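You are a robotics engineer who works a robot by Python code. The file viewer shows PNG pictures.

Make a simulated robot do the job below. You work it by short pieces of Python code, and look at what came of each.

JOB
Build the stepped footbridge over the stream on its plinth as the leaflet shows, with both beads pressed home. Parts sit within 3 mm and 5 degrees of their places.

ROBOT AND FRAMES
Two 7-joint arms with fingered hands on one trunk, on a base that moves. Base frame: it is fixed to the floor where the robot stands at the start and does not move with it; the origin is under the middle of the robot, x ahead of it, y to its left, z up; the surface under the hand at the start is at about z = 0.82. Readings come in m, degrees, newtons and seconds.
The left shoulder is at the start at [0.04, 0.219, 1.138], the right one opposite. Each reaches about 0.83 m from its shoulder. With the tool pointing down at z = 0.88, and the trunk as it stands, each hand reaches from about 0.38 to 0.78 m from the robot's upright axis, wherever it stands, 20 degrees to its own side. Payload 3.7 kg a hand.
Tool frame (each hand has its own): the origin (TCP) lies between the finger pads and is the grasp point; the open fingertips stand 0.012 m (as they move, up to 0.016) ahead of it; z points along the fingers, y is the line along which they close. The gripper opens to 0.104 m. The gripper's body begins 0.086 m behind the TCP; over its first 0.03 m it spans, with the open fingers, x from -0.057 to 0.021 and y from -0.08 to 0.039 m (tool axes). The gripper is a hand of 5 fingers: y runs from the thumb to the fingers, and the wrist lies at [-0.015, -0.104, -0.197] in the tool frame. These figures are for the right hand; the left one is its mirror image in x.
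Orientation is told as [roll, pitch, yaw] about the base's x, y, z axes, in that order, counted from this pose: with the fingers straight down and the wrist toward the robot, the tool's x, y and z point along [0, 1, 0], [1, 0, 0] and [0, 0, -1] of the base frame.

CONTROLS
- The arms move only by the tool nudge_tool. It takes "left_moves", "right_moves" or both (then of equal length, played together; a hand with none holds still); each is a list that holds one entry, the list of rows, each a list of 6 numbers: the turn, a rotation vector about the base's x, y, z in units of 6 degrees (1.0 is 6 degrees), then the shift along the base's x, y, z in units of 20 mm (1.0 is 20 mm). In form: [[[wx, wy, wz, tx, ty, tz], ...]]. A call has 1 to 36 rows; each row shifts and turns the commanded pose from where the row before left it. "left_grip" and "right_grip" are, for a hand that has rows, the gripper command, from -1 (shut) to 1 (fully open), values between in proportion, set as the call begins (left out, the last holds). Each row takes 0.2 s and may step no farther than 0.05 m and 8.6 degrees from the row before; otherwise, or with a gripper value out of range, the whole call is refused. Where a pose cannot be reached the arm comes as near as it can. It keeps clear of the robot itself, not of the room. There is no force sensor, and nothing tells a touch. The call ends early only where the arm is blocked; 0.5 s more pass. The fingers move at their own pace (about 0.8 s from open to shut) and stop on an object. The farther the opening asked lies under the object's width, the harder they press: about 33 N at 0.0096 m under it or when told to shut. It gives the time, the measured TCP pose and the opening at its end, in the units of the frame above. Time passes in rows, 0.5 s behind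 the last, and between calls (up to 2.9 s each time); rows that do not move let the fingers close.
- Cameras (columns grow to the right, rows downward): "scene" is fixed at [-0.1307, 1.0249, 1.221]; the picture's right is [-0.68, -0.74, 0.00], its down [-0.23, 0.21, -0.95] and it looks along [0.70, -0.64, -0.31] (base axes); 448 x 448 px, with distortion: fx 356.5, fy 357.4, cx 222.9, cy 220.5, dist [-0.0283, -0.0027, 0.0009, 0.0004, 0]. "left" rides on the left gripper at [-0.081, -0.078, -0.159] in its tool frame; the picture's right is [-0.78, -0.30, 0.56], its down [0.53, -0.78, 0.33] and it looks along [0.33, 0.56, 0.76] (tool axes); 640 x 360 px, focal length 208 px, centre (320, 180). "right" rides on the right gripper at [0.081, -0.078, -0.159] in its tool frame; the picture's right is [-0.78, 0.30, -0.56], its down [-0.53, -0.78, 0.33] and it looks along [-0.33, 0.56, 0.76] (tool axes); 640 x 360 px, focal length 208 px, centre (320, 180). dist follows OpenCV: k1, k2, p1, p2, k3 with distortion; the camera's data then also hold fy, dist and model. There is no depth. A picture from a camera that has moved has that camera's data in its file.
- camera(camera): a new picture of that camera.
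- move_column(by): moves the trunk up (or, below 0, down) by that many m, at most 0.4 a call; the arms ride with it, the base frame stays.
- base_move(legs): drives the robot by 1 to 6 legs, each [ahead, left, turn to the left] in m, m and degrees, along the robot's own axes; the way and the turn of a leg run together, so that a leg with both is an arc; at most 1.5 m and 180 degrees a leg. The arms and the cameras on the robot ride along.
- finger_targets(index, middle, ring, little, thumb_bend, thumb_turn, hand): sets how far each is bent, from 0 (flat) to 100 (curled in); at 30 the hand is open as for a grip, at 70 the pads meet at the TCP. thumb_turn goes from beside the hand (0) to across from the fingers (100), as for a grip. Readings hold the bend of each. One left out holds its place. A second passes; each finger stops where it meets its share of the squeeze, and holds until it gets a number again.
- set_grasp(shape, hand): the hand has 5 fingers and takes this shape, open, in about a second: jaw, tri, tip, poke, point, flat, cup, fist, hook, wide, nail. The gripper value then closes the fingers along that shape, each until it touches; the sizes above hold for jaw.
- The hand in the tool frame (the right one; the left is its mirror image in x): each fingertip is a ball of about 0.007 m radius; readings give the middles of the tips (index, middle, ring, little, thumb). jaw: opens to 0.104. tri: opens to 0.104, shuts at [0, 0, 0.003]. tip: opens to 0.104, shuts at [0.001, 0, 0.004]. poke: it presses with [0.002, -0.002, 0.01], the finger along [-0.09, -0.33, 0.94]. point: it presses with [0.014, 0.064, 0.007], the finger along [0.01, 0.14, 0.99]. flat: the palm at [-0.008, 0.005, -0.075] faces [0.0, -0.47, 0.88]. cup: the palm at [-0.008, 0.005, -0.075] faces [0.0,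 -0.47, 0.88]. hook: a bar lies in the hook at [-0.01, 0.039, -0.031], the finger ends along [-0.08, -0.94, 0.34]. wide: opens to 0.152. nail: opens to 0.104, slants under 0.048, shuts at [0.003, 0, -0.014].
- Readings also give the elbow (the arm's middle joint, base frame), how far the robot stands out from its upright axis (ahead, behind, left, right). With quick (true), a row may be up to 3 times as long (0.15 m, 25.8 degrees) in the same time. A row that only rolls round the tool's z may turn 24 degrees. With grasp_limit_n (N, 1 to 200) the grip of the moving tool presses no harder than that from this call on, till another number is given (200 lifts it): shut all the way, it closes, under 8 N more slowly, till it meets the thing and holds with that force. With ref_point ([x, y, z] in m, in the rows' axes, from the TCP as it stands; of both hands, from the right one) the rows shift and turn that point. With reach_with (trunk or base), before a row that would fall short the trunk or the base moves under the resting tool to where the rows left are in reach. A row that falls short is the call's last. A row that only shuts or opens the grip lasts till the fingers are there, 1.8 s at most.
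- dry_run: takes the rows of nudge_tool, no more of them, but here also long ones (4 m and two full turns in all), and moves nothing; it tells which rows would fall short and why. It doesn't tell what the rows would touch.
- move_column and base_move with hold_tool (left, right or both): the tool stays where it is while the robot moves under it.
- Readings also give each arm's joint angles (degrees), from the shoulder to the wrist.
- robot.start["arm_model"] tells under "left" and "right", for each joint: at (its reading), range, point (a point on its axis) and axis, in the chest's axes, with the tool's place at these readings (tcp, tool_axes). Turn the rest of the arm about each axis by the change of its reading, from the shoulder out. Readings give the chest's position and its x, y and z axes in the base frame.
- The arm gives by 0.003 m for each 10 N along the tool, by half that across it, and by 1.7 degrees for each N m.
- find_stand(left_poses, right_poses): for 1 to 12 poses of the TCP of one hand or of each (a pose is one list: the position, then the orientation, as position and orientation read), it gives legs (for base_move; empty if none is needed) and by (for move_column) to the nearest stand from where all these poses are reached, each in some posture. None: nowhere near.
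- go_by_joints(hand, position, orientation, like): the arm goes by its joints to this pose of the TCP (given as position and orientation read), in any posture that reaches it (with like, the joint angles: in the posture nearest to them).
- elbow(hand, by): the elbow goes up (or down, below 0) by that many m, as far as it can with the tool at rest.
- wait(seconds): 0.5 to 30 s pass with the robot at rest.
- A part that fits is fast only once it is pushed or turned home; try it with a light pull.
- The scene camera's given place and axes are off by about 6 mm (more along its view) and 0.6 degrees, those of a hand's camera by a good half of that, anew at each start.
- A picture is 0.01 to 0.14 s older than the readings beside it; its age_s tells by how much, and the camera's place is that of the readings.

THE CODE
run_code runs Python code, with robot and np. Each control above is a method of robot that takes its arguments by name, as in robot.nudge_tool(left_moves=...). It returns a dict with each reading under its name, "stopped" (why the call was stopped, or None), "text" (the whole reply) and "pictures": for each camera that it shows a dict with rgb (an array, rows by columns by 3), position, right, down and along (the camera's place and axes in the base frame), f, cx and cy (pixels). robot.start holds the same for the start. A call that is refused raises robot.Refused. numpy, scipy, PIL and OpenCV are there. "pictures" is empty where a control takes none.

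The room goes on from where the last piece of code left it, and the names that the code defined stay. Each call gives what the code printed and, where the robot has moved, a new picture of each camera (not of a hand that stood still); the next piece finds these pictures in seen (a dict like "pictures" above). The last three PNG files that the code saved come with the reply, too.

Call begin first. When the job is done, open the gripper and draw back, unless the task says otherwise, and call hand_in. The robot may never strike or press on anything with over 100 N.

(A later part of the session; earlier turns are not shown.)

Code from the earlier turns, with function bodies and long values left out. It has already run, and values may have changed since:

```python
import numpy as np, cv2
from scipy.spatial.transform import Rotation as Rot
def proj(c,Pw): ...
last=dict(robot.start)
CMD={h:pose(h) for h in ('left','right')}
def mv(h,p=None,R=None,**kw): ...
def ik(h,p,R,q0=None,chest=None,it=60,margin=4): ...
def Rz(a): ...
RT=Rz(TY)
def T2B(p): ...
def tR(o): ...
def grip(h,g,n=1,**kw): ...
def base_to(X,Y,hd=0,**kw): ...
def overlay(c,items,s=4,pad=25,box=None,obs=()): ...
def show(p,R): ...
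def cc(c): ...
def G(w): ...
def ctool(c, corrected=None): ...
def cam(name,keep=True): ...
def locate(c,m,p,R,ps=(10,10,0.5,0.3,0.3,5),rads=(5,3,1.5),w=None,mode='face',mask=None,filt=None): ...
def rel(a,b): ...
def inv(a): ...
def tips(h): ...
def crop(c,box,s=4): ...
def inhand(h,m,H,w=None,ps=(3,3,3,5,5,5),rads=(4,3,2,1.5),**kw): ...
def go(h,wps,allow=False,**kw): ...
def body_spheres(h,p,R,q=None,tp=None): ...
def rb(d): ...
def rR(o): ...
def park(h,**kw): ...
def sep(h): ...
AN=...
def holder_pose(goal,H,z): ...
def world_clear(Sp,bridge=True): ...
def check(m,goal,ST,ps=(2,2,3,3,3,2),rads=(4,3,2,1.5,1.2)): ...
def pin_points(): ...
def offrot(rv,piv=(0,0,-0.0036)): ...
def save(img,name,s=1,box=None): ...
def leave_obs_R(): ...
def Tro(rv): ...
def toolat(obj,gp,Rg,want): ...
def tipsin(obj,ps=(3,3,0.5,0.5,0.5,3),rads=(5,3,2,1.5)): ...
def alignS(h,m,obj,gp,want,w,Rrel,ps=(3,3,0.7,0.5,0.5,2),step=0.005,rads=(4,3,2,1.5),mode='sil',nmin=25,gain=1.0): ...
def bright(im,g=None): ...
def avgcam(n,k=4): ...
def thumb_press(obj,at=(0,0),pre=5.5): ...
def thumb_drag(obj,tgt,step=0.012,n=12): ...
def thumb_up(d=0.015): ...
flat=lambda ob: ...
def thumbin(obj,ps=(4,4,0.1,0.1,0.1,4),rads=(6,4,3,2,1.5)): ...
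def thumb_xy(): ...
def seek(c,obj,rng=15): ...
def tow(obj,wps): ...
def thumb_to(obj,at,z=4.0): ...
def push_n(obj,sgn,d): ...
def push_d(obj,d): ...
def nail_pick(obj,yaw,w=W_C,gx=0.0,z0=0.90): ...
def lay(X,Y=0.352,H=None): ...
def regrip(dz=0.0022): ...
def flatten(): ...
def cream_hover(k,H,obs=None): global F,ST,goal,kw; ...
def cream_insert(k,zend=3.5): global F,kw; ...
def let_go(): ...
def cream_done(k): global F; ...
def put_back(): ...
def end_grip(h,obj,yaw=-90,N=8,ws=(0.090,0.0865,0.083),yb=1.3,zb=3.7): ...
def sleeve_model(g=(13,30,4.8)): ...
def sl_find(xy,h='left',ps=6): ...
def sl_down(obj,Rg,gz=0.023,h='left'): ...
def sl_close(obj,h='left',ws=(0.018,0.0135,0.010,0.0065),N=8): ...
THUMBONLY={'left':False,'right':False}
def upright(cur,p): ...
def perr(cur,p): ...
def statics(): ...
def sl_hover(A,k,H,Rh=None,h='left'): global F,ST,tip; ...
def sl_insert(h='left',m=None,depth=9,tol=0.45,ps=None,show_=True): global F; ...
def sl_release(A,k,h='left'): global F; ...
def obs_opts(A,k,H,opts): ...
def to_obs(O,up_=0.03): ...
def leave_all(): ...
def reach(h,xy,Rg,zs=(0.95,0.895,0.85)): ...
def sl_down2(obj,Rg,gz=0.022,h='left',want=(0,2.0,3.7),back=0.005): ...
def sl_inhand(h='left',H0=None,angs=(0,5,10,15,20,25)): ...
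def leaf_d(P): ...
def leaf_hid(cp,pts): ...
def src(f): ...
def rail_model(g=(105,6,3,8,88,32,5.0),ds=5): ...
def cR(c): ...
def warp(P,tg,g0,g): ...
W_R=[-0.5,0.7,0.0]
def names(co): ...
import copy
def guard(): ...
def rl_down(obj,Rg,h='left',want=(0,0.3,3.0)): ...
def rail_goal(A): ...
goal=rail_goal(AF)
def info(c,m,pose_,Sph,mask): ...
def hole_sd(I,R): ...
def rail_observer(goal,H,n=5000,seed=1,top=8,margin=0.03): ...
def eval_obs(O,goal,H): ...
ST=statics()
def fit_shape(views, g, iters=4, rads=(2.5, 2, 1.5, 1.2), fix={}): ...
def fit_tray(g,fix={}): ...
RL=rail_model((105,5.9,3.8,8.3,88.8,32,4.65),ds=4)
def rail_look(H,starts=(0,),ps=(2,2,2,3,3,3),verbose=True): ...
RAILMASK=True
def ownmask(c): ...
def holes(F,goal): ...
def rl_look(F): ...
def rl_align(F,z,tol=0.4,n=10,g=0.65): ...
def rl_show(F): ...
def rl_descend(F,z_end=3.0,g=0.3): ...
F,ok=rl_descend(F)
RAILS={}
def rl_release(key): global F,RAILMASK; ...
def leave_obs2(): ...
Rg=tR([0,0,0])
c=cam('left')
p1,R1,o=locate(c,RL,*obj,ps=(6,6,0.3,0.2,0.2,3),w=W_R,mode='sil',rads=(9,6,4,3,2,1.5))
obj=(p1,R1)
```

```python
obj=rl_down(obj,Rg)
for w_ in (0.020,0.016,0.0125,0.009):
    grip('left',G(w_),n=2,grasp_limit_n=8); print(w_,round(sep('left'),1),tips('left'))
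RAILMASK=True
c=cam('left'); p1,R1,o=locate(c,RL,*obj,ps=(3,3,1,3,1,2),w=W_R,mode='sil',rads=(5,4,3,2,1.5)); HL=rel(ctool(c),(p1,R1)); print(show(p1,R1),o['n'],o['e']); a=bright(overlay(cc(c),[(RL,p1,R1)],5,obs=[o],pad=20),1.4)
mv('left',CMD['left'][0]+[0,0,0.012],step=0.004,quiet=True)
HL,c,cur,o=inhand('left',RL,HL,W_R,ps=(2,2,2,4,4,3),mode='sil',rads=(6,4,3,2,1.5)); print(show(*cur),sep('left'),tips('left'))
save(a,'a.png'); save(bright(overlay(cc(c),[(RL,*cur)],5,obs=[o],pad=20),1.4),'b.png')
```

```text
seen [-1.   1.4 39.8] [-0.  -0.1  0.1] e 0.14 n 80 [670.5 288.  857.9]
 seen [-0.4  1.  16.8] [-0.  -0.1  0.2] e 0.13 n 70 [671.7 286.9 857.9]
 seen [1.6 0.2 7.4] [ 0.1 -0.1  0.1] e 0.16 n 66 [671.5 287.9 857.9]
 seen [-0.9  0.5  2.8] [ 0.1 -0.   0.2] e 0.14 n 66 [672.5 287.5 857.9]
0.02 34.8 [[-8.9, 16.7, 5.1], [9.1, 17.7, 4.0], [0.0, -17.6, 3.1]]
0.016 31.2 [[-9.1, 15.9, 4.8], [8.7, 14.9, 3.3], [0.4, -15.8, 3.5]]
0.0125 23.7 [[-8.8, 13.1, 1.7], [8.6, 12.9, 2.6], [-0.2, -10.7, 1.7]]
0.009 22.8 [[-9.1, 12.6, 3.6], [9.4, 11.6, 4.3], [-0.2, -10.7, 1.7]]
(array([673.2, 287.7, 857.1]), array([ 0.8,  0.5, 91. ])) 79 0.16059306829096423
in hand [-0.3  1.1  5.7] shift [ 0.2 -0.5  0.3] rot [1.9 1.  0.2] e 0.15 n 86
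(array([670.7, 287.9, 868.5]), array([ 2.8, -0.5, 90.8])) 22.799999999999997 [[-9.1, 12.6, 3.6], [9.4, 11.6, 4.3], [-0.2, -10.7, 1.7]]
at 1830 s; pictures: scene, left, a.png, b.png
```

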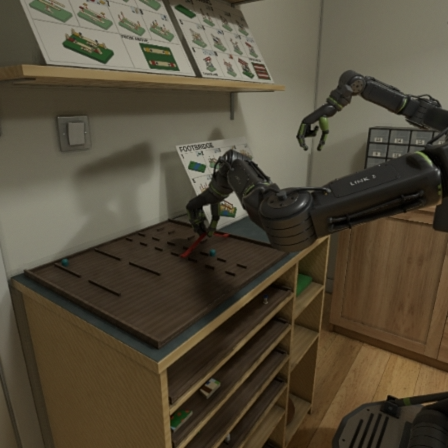

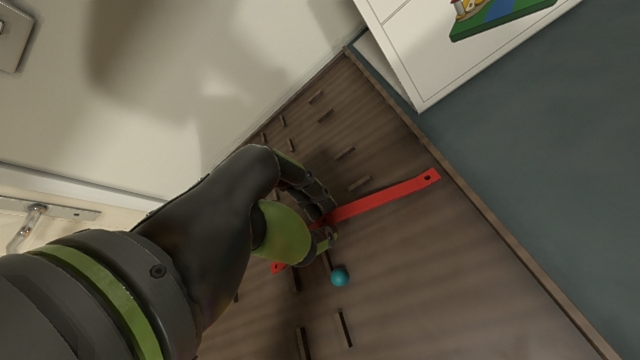

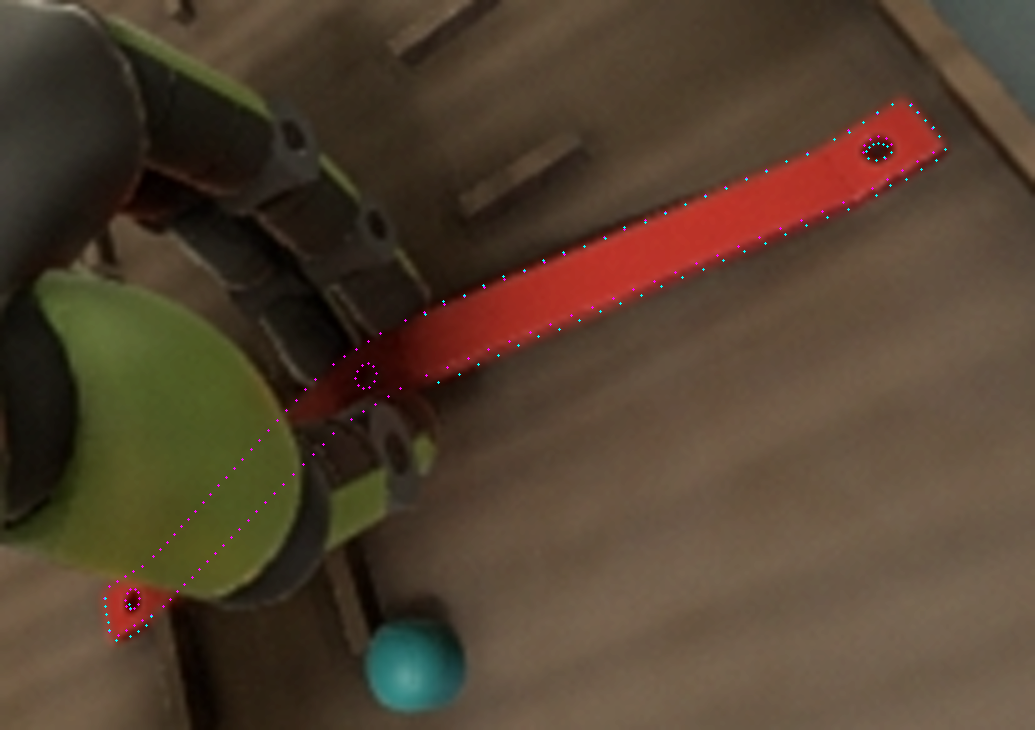

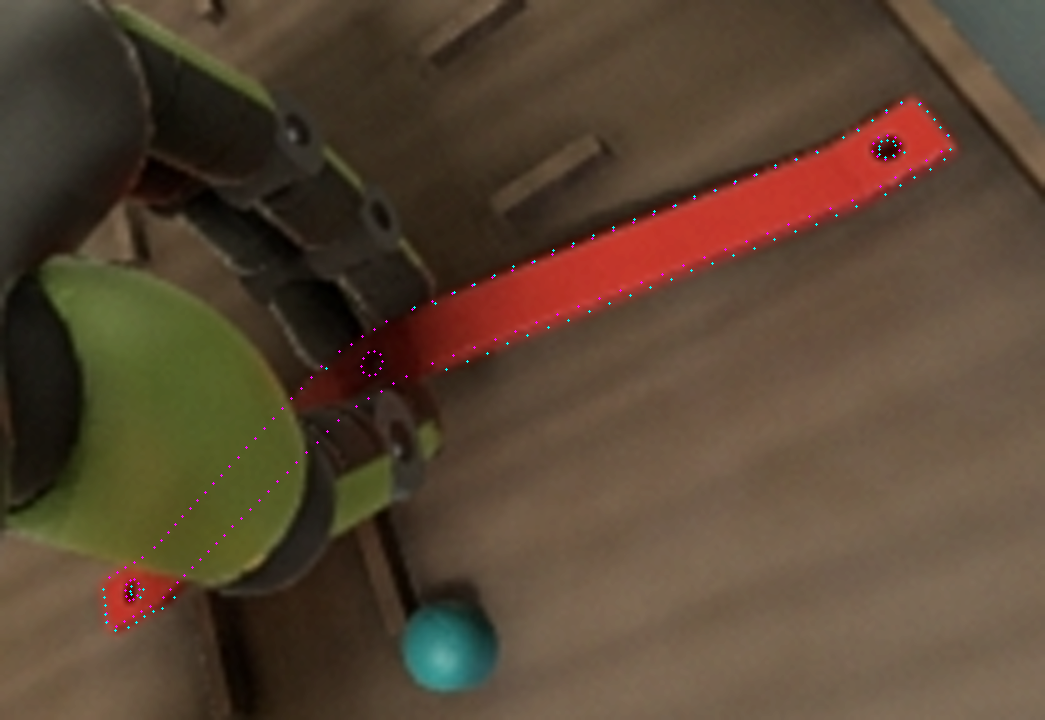

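```python
mv('left',np.r_[CMD['left'][0][:2],0.92],step=0.008,quiet=True); go('left',[(T2B([0.60,0.31,0.99]),Rg)],step=0.015); park('left',step=0.02)
H2,c,cur,o=inhand('left',RL,HL,W_R,ps=(2,2,2,4,4,3),mode='sil',rads=(6,4,3,2,1.5)); print(sep('left'))
base_to(0,-0.12,0)
H2,c,cur,o=inhand('left',RL,H2,W_R,ps=(2,2,2,4,4,3),mode='sil',rads=(6,4,3,2,1.5)); print(sep('left'))
goal=rail_goal(AN)
for p_,o_ in (([0.576,-0.26,0.915],[5,-35,30]),([0.58,-0.275,0.915],[5,-35,30]),([0.58,-0.28,0.915],[5,-30,32]),([0.59,-0.28,0.91],[5,-35,35])):
    eval_obs((T2B(p_),tR(o_)),goal,H2)
```

```text
left t=1833.5 [0.5253 0.4233 0.9909] [ 0.1 -0.1 11.7] err mm [-0.1 -1.   0.9] deg [ 0.1 -0.1  0.1] w 0.0073
left t=1835.1 [0.4849 0.4144 1.061 ] [ 0.1 -0.1 11.7] err mm [-1.7  0.4  1. ] deg [ 0.1 -0.1 -0.3] w 0.0073
in hand [-0.8  0.6  7.5] shift [-0.5 -0.5  1.8] rot [-3.9 -0.7 -0.4] e 0.15 n 94
25.4
base (array([-0.0009, -0.1223]), 0.7000000000000011) t 1837.3 [0.573, 0.357, 0.501, 0.55]
in hand [-1.1  0.1  7.1] shift [-0.3 -0.5 -0.5] rot [-0.7  1.  -0.4] e 0.12 n 81
25.4
[ 61.  56. -76. 105.  23. -19.  56.] 0.0 cam [ 0.405 -0.281  1.006] bridge 0.027 gap 0.109 uv [[194.0, 182.0], [134.0, 70.0], [69.0, 47.0]] hid [False False False]
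   sd [0.18 0.16 0.19] 91
[ 62.  57. -77. 104.  27. -16.  53.] 0.0 cam [ 0.409 -0.296  1.006] bridge 0.042 gap 0.121 uv [[176.0, 170.0], [118.0, 57.0], [54.0, 36.0]] hid [False False False]
   sd [0.18 0.16 0.18] 90
[ 70.  58. -84. 102.  47. -17.  38.] 0.0002 cam [ 0.417 -0.303  1.02 ] bridge 0.046 gap 0.118 uv [[175.0, 163.0], [122.0, 52.0], [69.0, 30.0]] hid [False False False]
   sd [0.19 0.17 0.21] 78
[ 69.  57. -85.  98.  52.  -7.  29.] 0.0001 cam [ 0.421 -0.316  1.001] bridge 0.046 gap 0.139 uv [[167.0, 154.0], [123.0, 48.0], [74.0, 34.0]] hid [False False False]
   sd [0.18 0.16 0.2 ] 82
at 1837 s; pictures: scene, right, left
```

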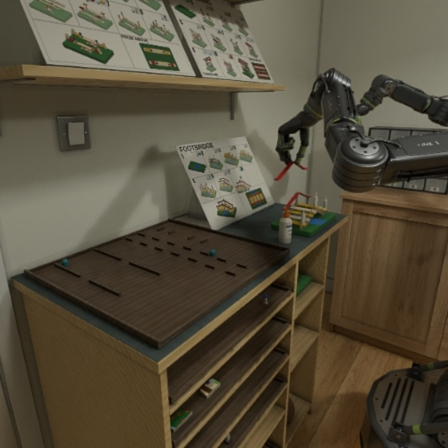

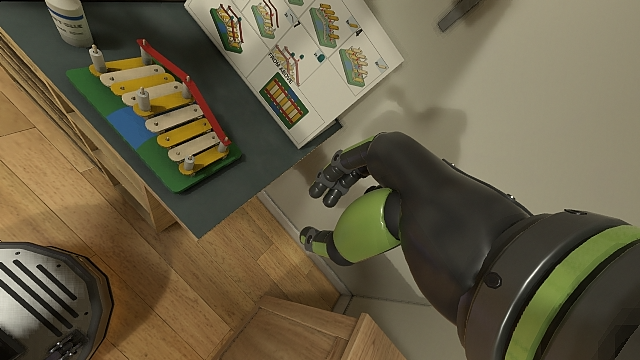

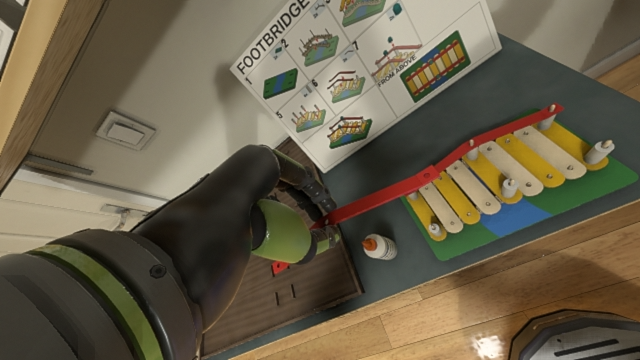

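```python
OR2=(T2B([0.58,-0.275,0.915]),tR([5,-35,30]))
wp=[(T2B([0.57,-0.33,1.02]),tR([5,-20,30])),(T2B([0.575,-0.30,0.95]),OR2[1]),OR2]
r=go('right',wp,step=0.025,dry=True)
assert 'every row' in r['text']
go('right',wp,step=0.025)
ST=statics()+list(RAILS.values()); hp=holder_pose(goal,H2,26)
go('left',[(np.r_[hp[0][:2],1.04],hp[1]),hp],step=0.02,ang=5)
F=rail_look(H2,starts=(-1.5,0,1.5,3)); print(np.round(F['H'][0]*1000,1),sep('left'),np.round(holes(F,goal),1).tolist())
rl_show(F)
```

```text
10 every row is in reach
right fingertips at the last pose, as now bent (base frame): [[0.63, -0.134, 0.923], [0.642, -0.146, 0.922], [0.615, -0.199, 0.953], [0.62, -0.21, 0.958], [0.611, -0.163, 0.9]]
right t=1839.9 [ 0.6224 -0.1521  0.9153] [  4.8 -35.2  41.8] err mm [-1.1  0.7  0.3] deg [ 0.  -0.3  0.1] w 0.026
left t=1843.2 [0.5147 0.018  0.958 ] [-0.7  1.5 10.2] err mm [0.9 1.1 1.7] deg [ 0.1 -0.3  0.1] w 0.0073
-1.5 (array([ 0.86, -1.5 , 27.25]), array([ 0.96,  0.9 , -0.48])) [85, 80] 149 [0.14 0.16 0.11 0.09 0.31 0.08]
0 (array([ 0.86, -1.5 , 27.25]), array([ 0.96,  0.9 , -0.48])) [85, 80] 149 [0.14 0.16 0.11 0.09 0.31 0.08]
1.5 (array([ 0.86, -1.5 , 27.25]), array([ 0.96,  0.9 , -0.48])) [85, 80] 149 [0.14 0.16 0.11 0.09 0.31 0.08]
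3 (array([ 0.86, -1.5 , 27.25]), array([ 0.96,  0.9 , -0.48])) [85, 80] 149 [0.14 0.16 0.11 0.09 0.31 0.08]
[-0.7  0.5  7.2] 25.4 [[0.4, -0.2, 28.8], [0.9, -1.5, 27.3], [0.3, -1.8, 25.7]]
at 1843 s; pictures: scene, right, left, a.png, b.png
```

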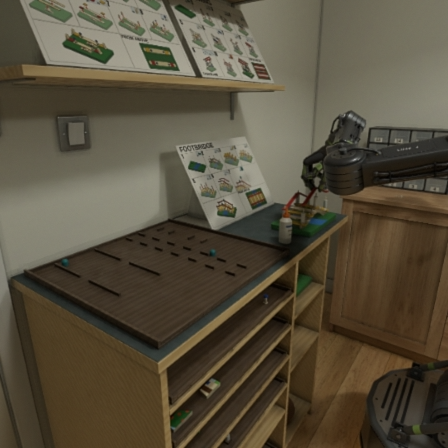

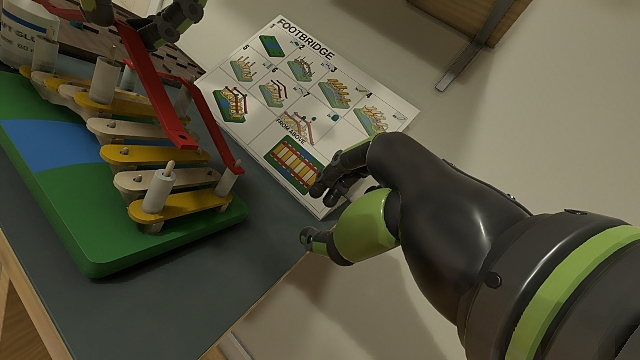

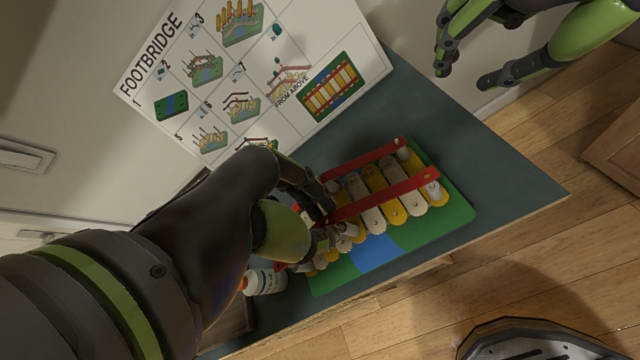

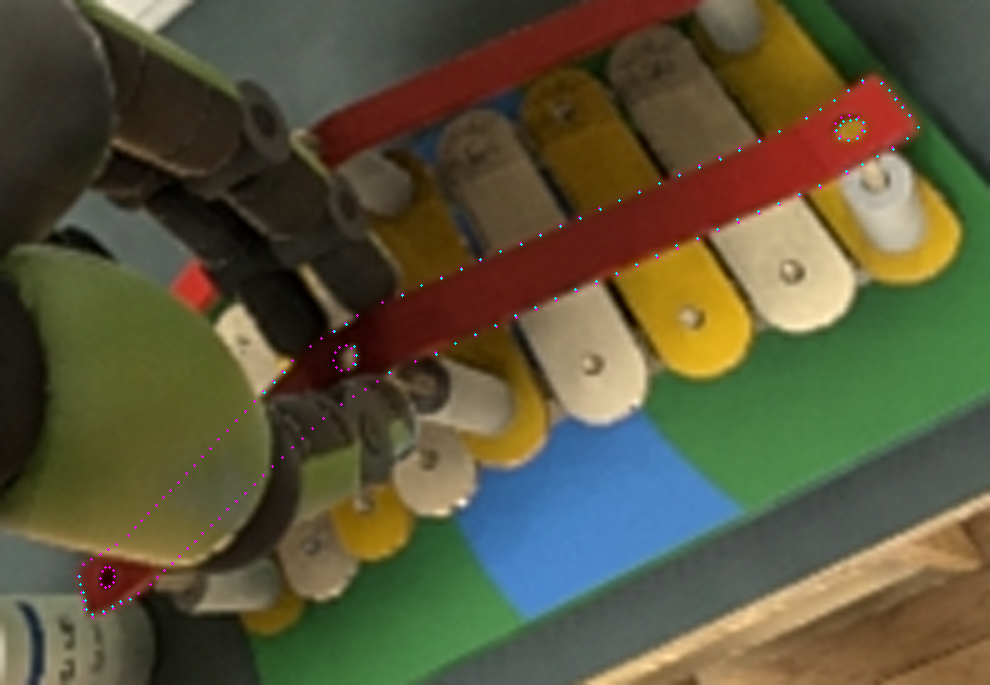

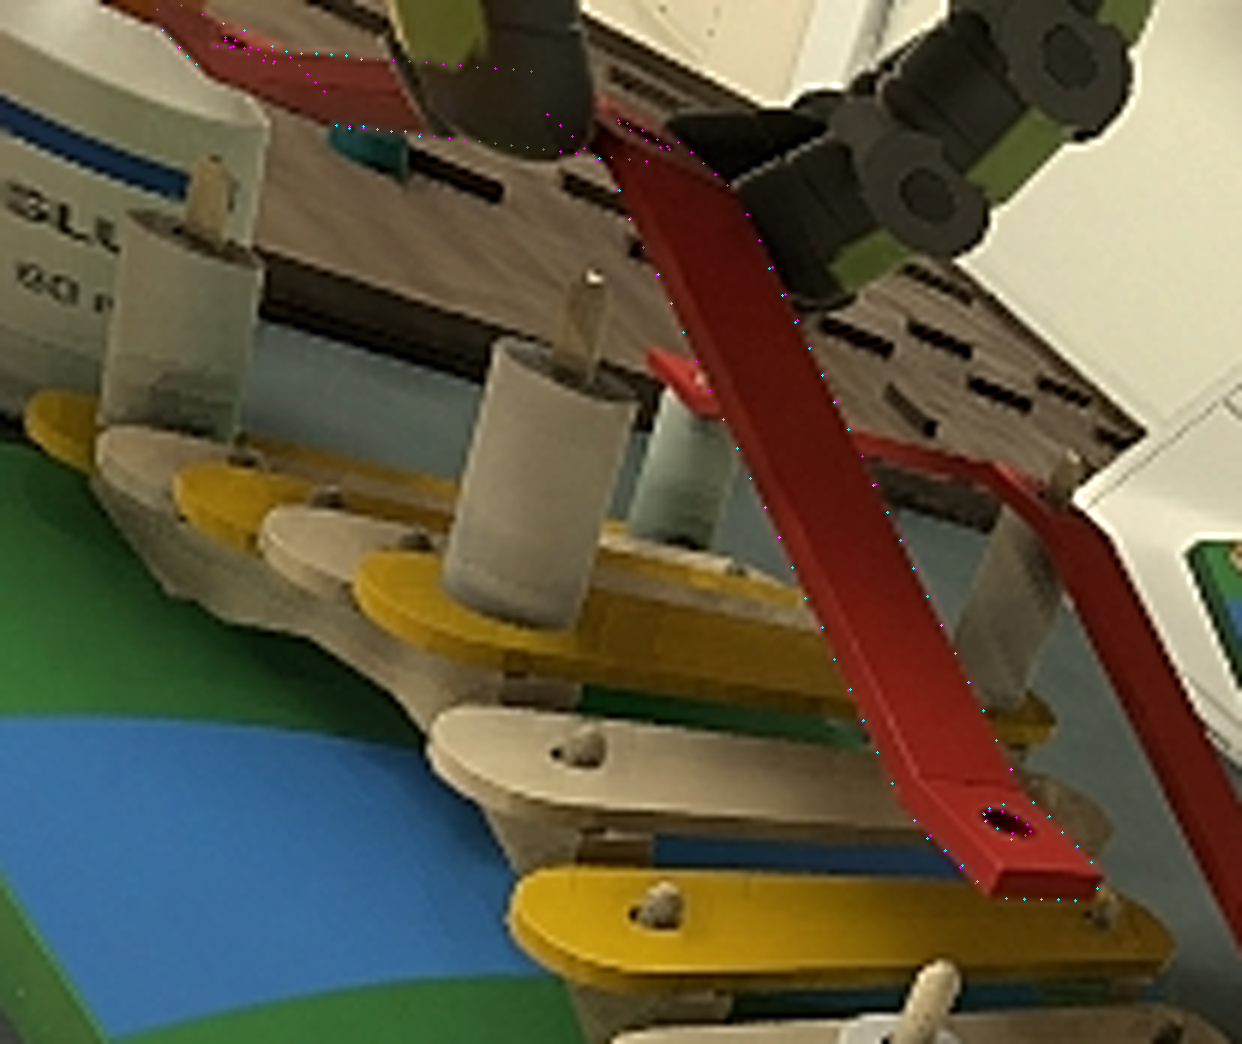

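```python
F=rl_look(F)
F,ok=rl_align(F,18,tol=0.8,n=5); print(ok)
F,ok=rl_align(F,14.6,tol=0.4,n=10); print(ok,sep('left'),np.round(F['H'][0]*1000,1)); rl_show(F)
```

```text
[[0.4, -0.2, 28.8], [0.9, -1.5, 27.3], [0.3, -1.8, 25.7]] [ 0.95  0.91 -0.47] [84, 82] (array([ 0., -0., -0.]), array([-0., -0.,  0.]))
   [[-0.8, 0.5, 18.7], [-0.5, -0.6, 17.9], [-0.8, -1.2, 17.2]] [ 0.52  0.47 -0.52] [84, 76] (array([-0.1, -0.1, -0. ]), array([-0.1,  0. , -0.1]))
   [[-1.2, -0.3, 17.5], [-1.2, -0.5, 17.2], [-1.3, -0.3, 16.9]] [ 0.26  0.17 -0.02] [84, 82] (array([ 0.1, -0. , -0. ]), array([ 0.1, -0.1,  0. ]))
   [[-0.5, 0.8, 17.8], [-0.4, 0.7, 17.6], [-0.5, 0.7, 17.4]] [ 0.15  0.13 -0.02] [81, 74] (array([-0. ,  0. ,  0.1]), array([ 0., -0., -0.]))
True
   [[-0.5, 0.8, 17.8], [-0.4, 0.7, 17.6], [-0.5, 0.7, 17.4]] [ 0.15  0.13 -0.02] [81, 74] (array([-0. ,  0. ,  0.1]), array([ 0., -0., -0.]))
   [[0.4, 1.0, 14.8], [0.4, 0.8, 15.0], [0.4, 0.8, 15.1]] [ 0.08 -0.1  -0.07] [80, 77] (array([-0.1, -0.1, -0.3]), array([ 0.1,  0. , -0. ]))
   [[0.2, 0.5, 13.9], [0.0, 0.4, 14.2], [0.2, 0.4, 14.5]] [ 0.12 -0.19 -0.03] [80, 77] (array([-0.1,  0.1,  0.2]), array([0., 0., 0.]))
   [[-0.1, -0.3, 13.5], [-0.2, -0.3, 13.9], [-0.1, -0.3, 14.3]] [ 0.01 -0.22 -0.  ] [78, 74] (array([-0., -0.,  0.]), array([-0.1,  0.1, -0. ]))
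True 25.4 [-0.9  0.4  7.3]
at 1847 s; pictures: scene, left, a.png, b.png
```

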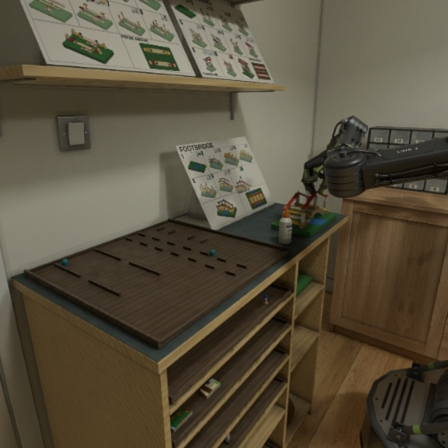

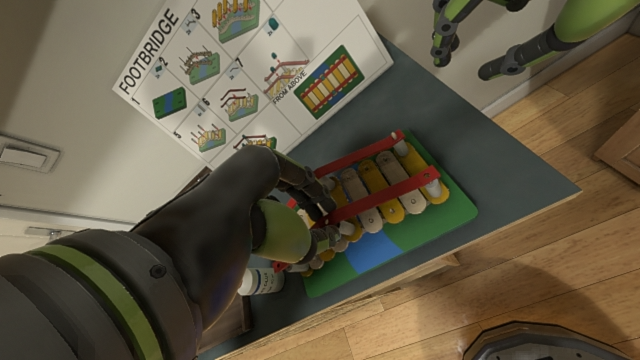

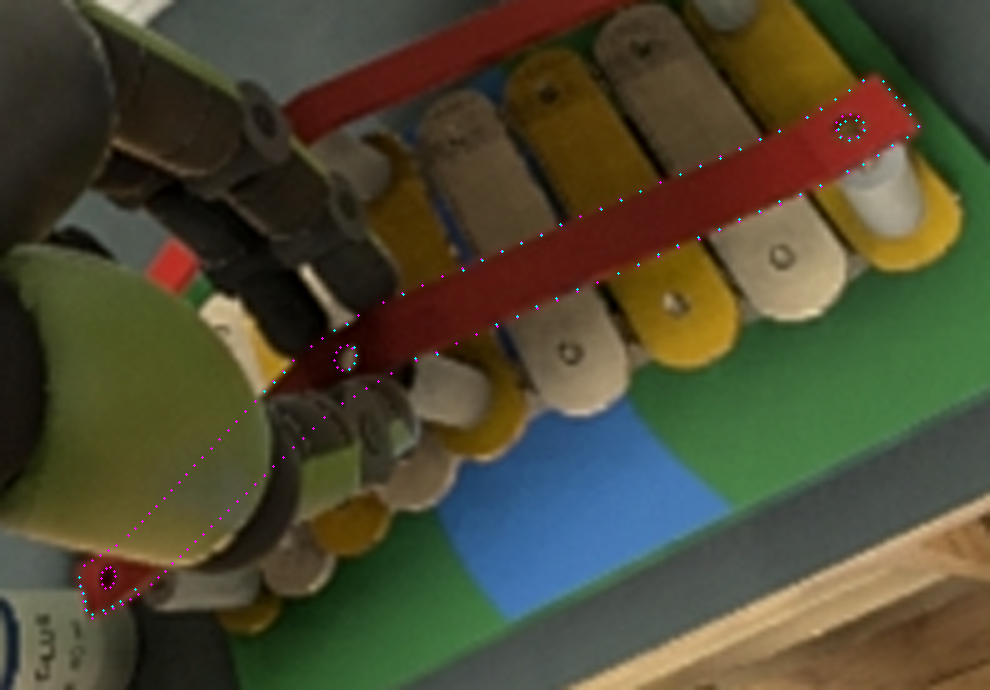

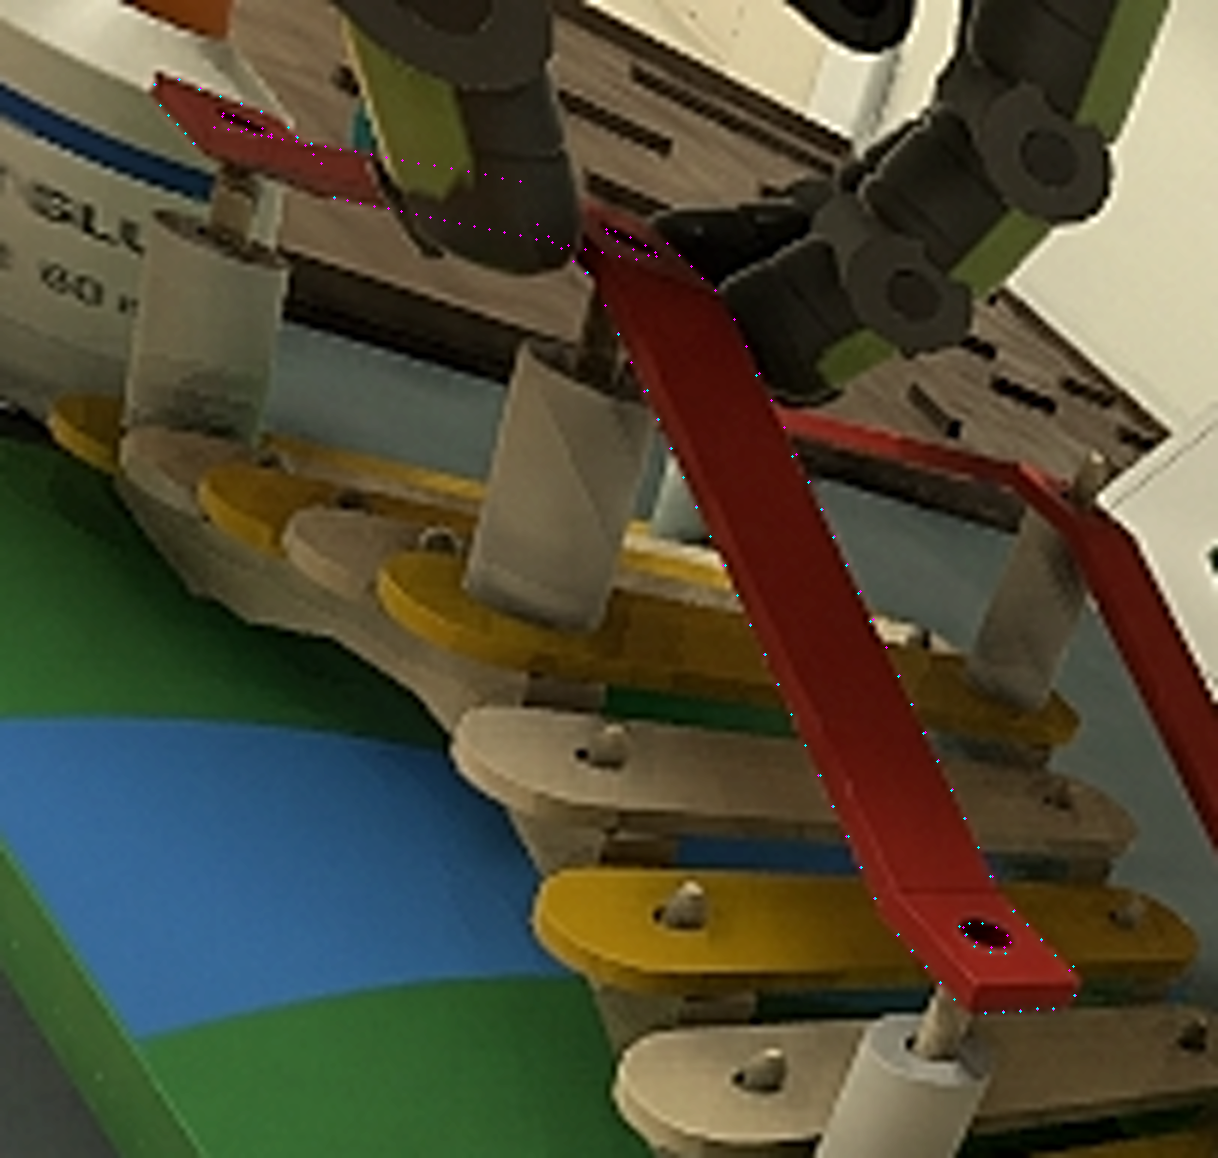

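```python
F,ok=rl_descend(F); print(ok); rl_show(F)
```

```text
[[-0.3, -1.0, 12.5], [-0.4, -1.1, 12.7], [-0.3, -1.2, 13.0]] slip [ 0.  -0.1 -0.1] [-0.1 -0.   0. ] lag 0.3
   [[-0.1, -1.2, 12.0], [0.0, -1.3, 11.7], [-0.1, -1.3, 11.3]] slip [ 0.1 -0.1 -0.1] [ 0.4 -0.1  0. ] lag 0.8
   [[-0.3, -0.6, 11.2], [-0.1, -0.8, 10.5], [-0.3, -0.9, 9.8]] slip [ 0.1 -0.1 -0.1] [ 0.3 -0.3  0.1] lag 1.1
   [[-0.3, 0.1, 9.2], [-0.2, 0.0, 8.7], [-0.3, -0.9, 8.3]] slip [ 0.1 -0.1 -0.2] [-0.5 -0.1  0.2] lag 0.8
   [[-0.6, 0.3, 8.3], [-0.4, 0.3, 7.9], [-0.6, -0.3, 7.6]] slip [ 0.1 -0.1 -0.1] [-0.2 -0.1  0.1] lag 1.5
   [[-0.3, 0.1, 7.0], [-0.2, 0.1, 6.6], [-0.3, -0.6, 6.3]] slip [ 0.1 -0.  -0.1] [-0.2 -0.1  0.1] lag 1.7
   [[0.0, 0.0, 6.2], [0.2, 0.0, 5.9], [0.0, -0.2, 5.5]] slip [ 0.1 -0.2 -0.4] [ 0.1 -0.1  0. ] lag 2.5
   [[-0.1, 0.7, 3.4], [-0.1, 0.7, 3.4], [-0.1, 0.6, 3.4]] slip [-0.  -0.1 -0.1] [0.  0.1 0. ] lag 1.5
   [[-0.0, 0.5, 2.8], [0.0, 0.7, 2.6], [-0.0, 0.6, 2.5]] slip [ 0.1 -0.1 -0.2] [0. 0. 0.] lag 1.4
True
at 1852 s; pictures: scene, left, a.png, b.png
```

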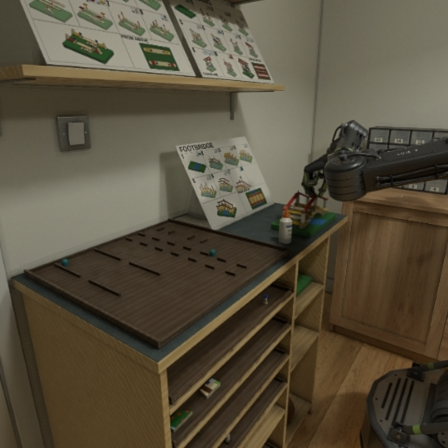

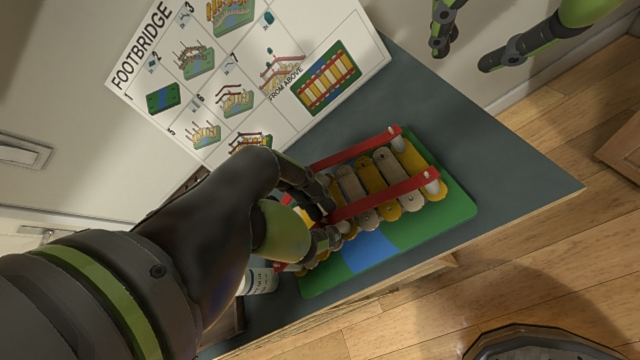

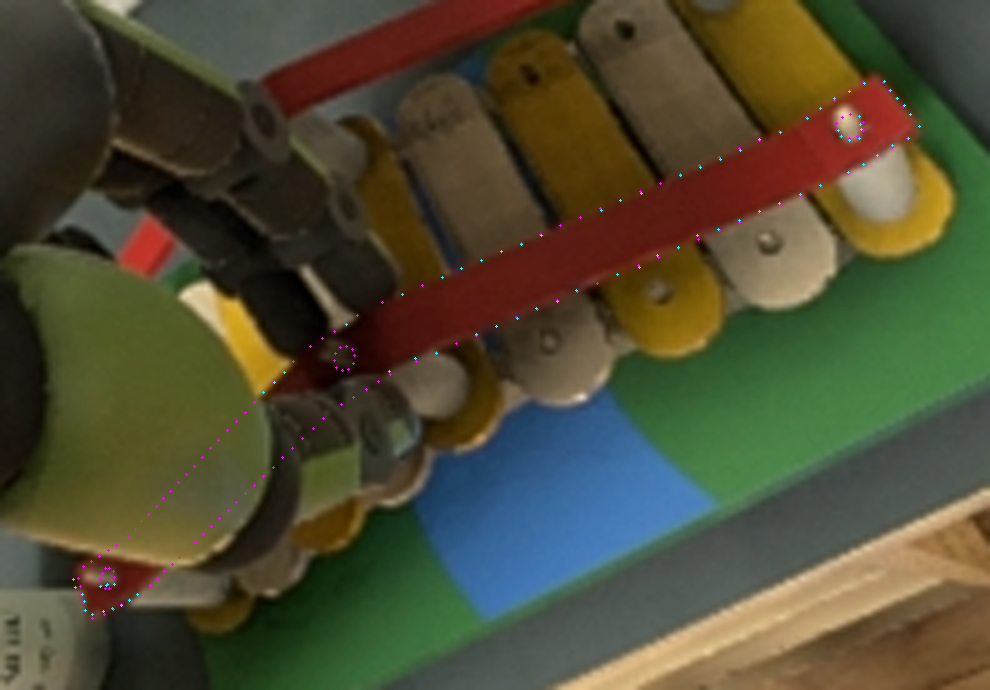

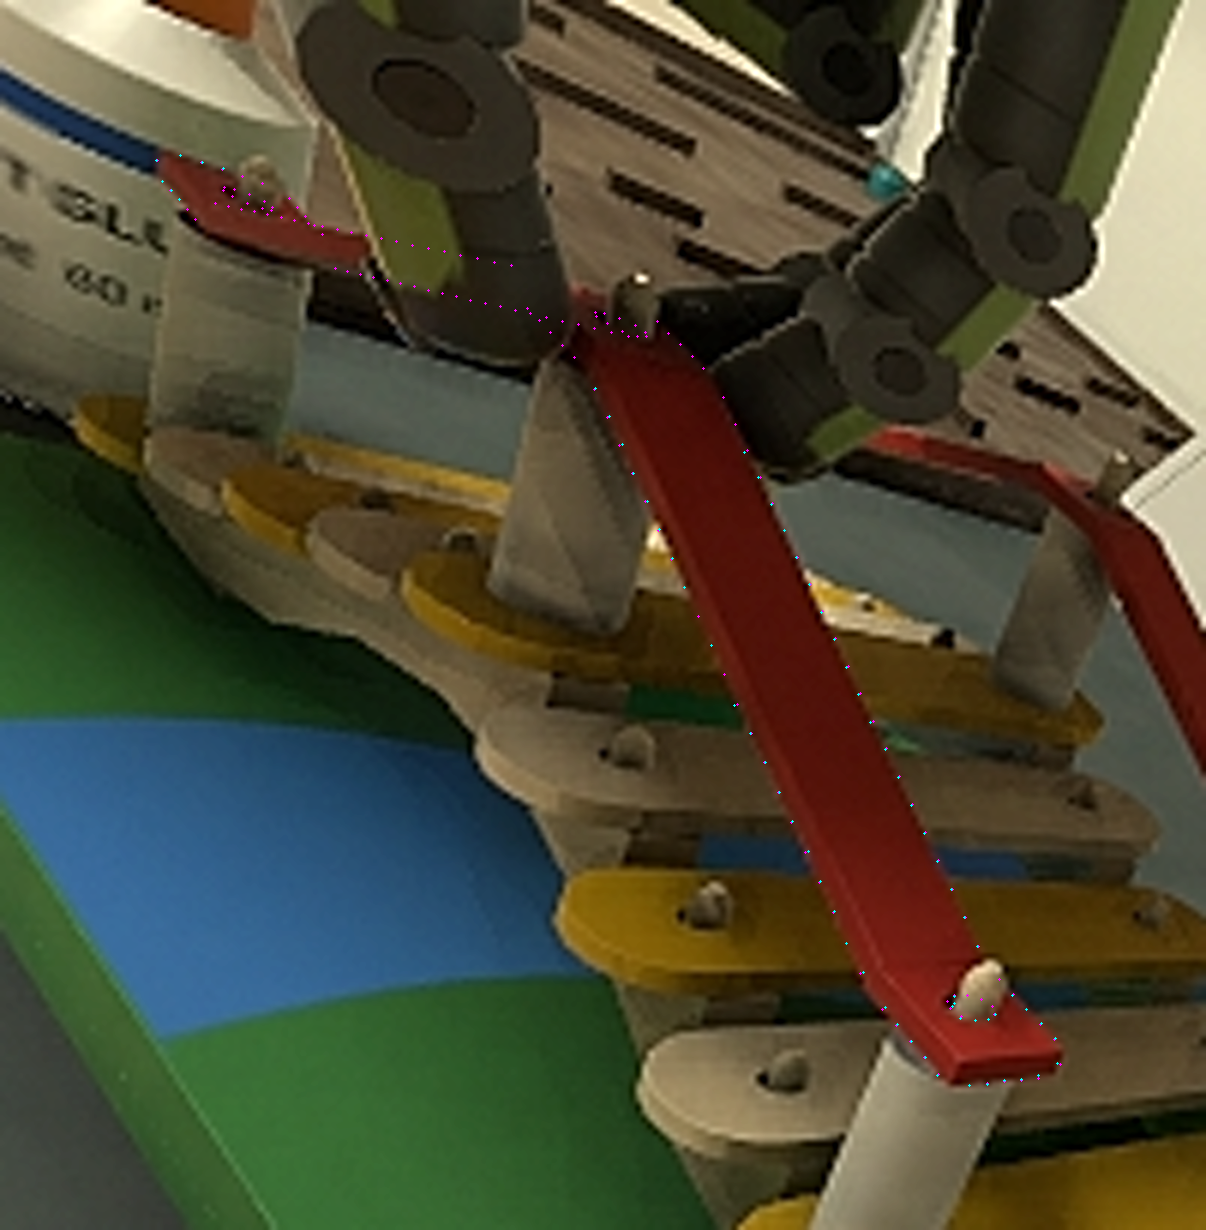

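```python
rl_release('N')
c=avgcam('right'); save(cv2.resize(c['rgb'][40:220,200:420],None,fx=6,fy=6,interpolation=cv2.INTER_CUBIC),'c.png')
```

```text
41.5
check (array([0.18, 0.5 , 0.42]), array([ 0.24,  0.04, -0.09])) e 0.21 [62, 100]
[[0.2, 0.8, 0.5], [0.2, 0.5, 0.4], [0.2, 0.5, 0.4]]
at 1854 s; pictures: scene, left, a.png, b.png, c.png
```

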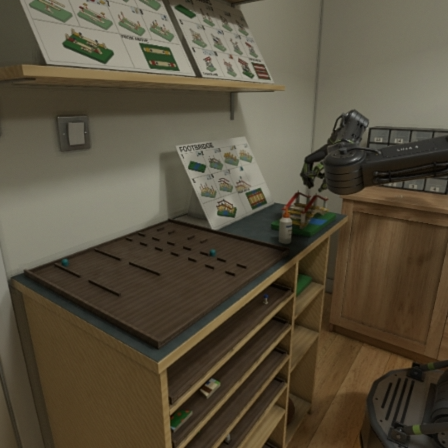

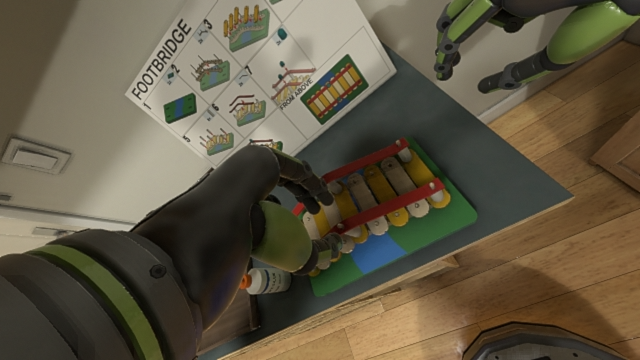

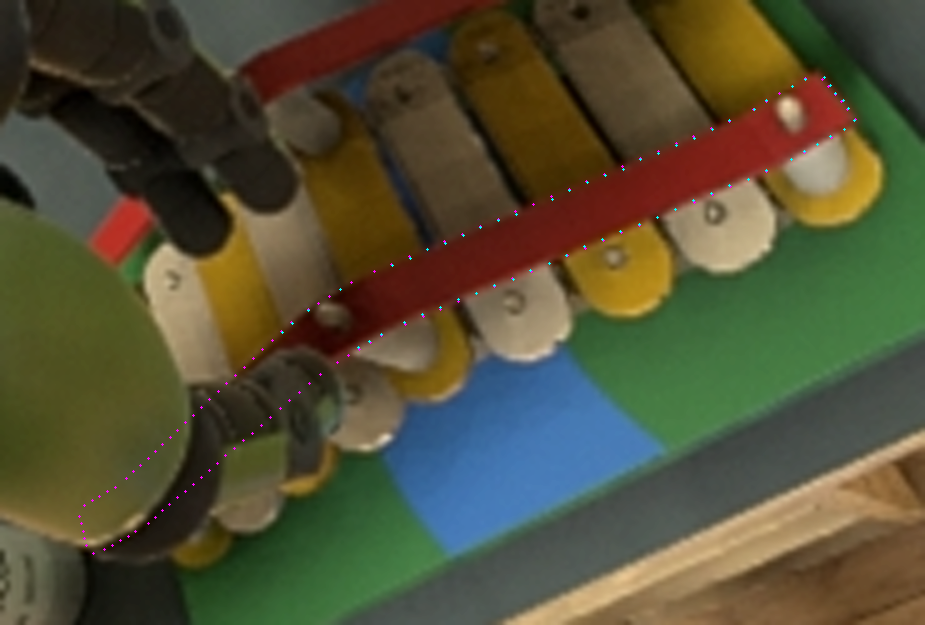

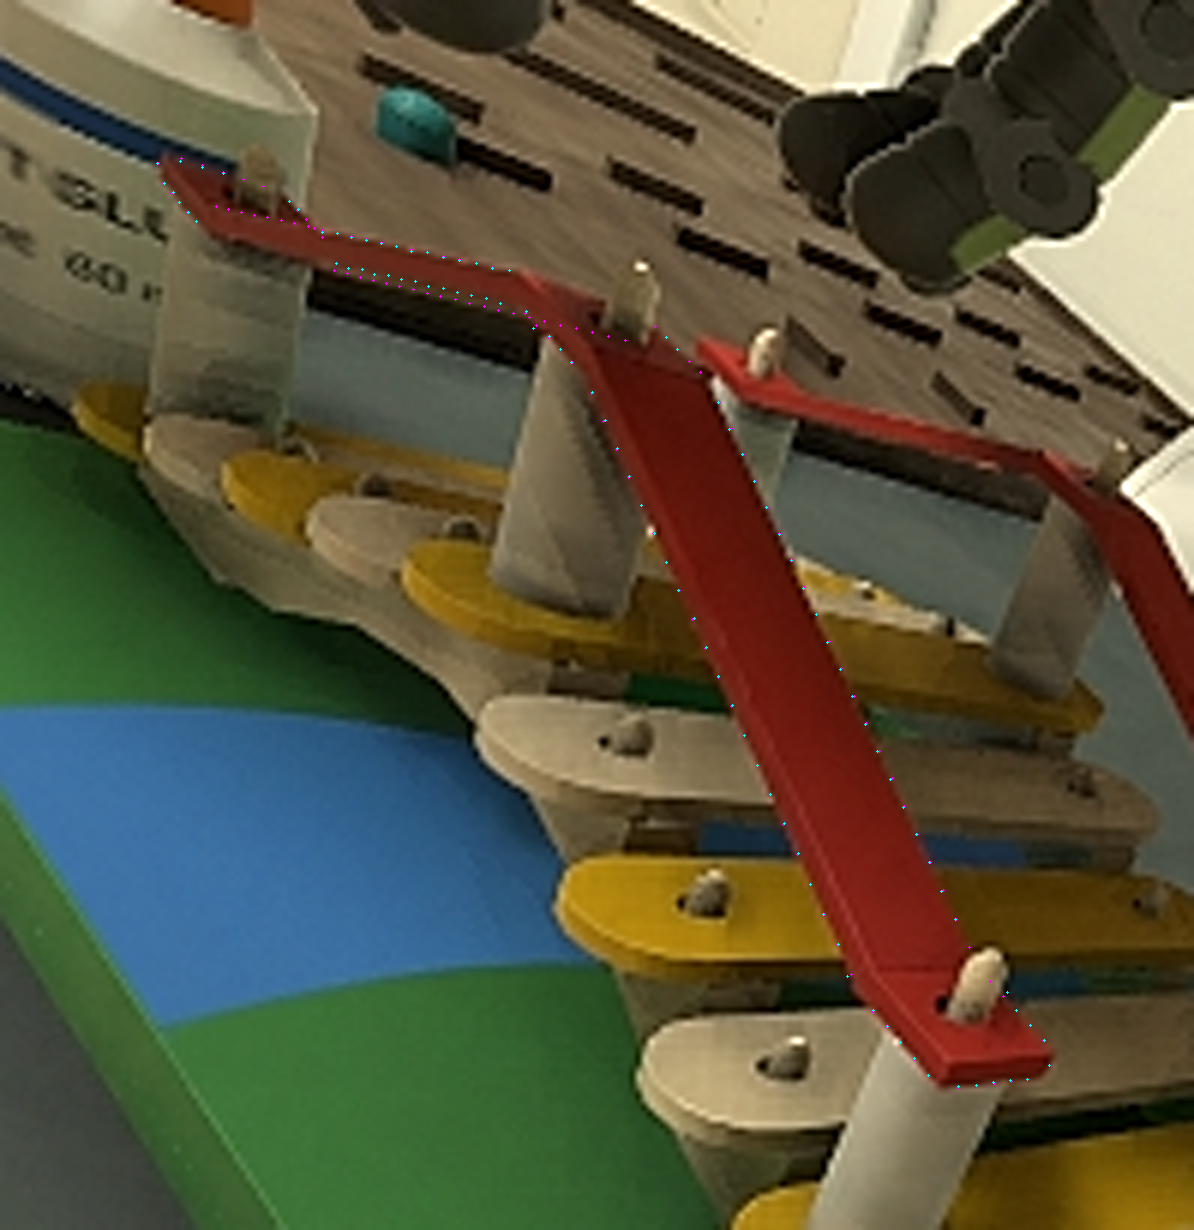

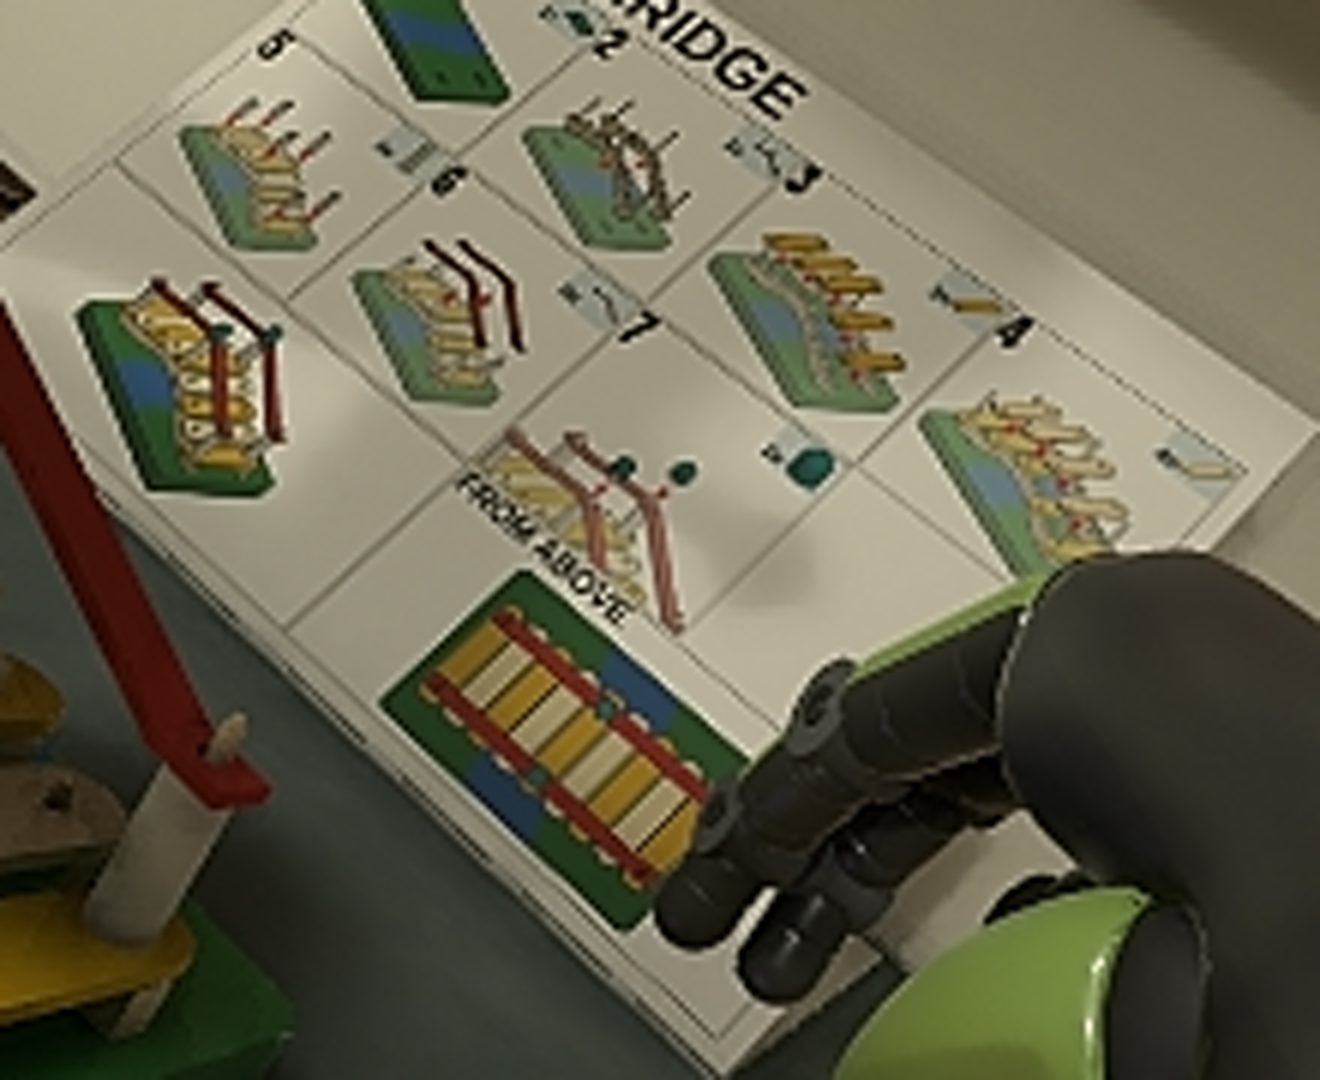

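```python
leave_obs2(); park('left'); RAILMASK=False
base_to(0.03,0.17,0)
VB=[]
go('left',[(T2B([0.62,0.38,0.95]),tR([0,0,0])),(T2B([0.65,0.39,0.865]),tR([0,0,0]))],step=0.025); VB.append(avgcam('left'))
O=(T2B([0.665,0.38,0.868]),tR([0,-45,0])); q,e=ik('left',*O); print(np.round(q),e,{k:round(float(v),3) for k,v in world_clear(body_spheres('left',*O,q)).items() if v<0.1})
def bead_px(c,P_,r=14):
    u,v=proj(cc(c),P_); return (int(u-r),int(v-r),int(u+r),int(v+r))
B1=T2B([0.626,0.314,0.834])
save(bright(crop(VB[0],bead_px(VB[0],B1,22),16),1.5),'a.png')
```

```text
right t=1857.7 [ 0.5577 -0.2279  1.0809] [-0.3 -0.2 32.6] err mm [-1.4  0.5  0.9] deg [-0.1 -0.3  0.3] w 0.026
left t=1860.1 [0.4887 0.1866 1.0598] [-0.3  0.  12.1] err mm [-0.5  0.4 -0.2] deg [-0.3 -0.1 -0.2] w 0.0259
base (array([0.0337, 0.1711]), -0.1999999999999993) t 1863.0 [0.578, 0.357, 0.514, 0.543]
left t=1865.5 [0.5576 0.5132 0.8653] [-0.1  0.2 11.5] err mm [-0.7  0.5  0.3] deg [-0.1  0.2 -0.1] w 0.0259
[ 40.  43. -59.  98. -27. -46.  86.] 2.6316412052829357e-05 {'table': 0.021, 'tray': -0.022}
at 1865 s; pictures: scene, right, left, a.png
```

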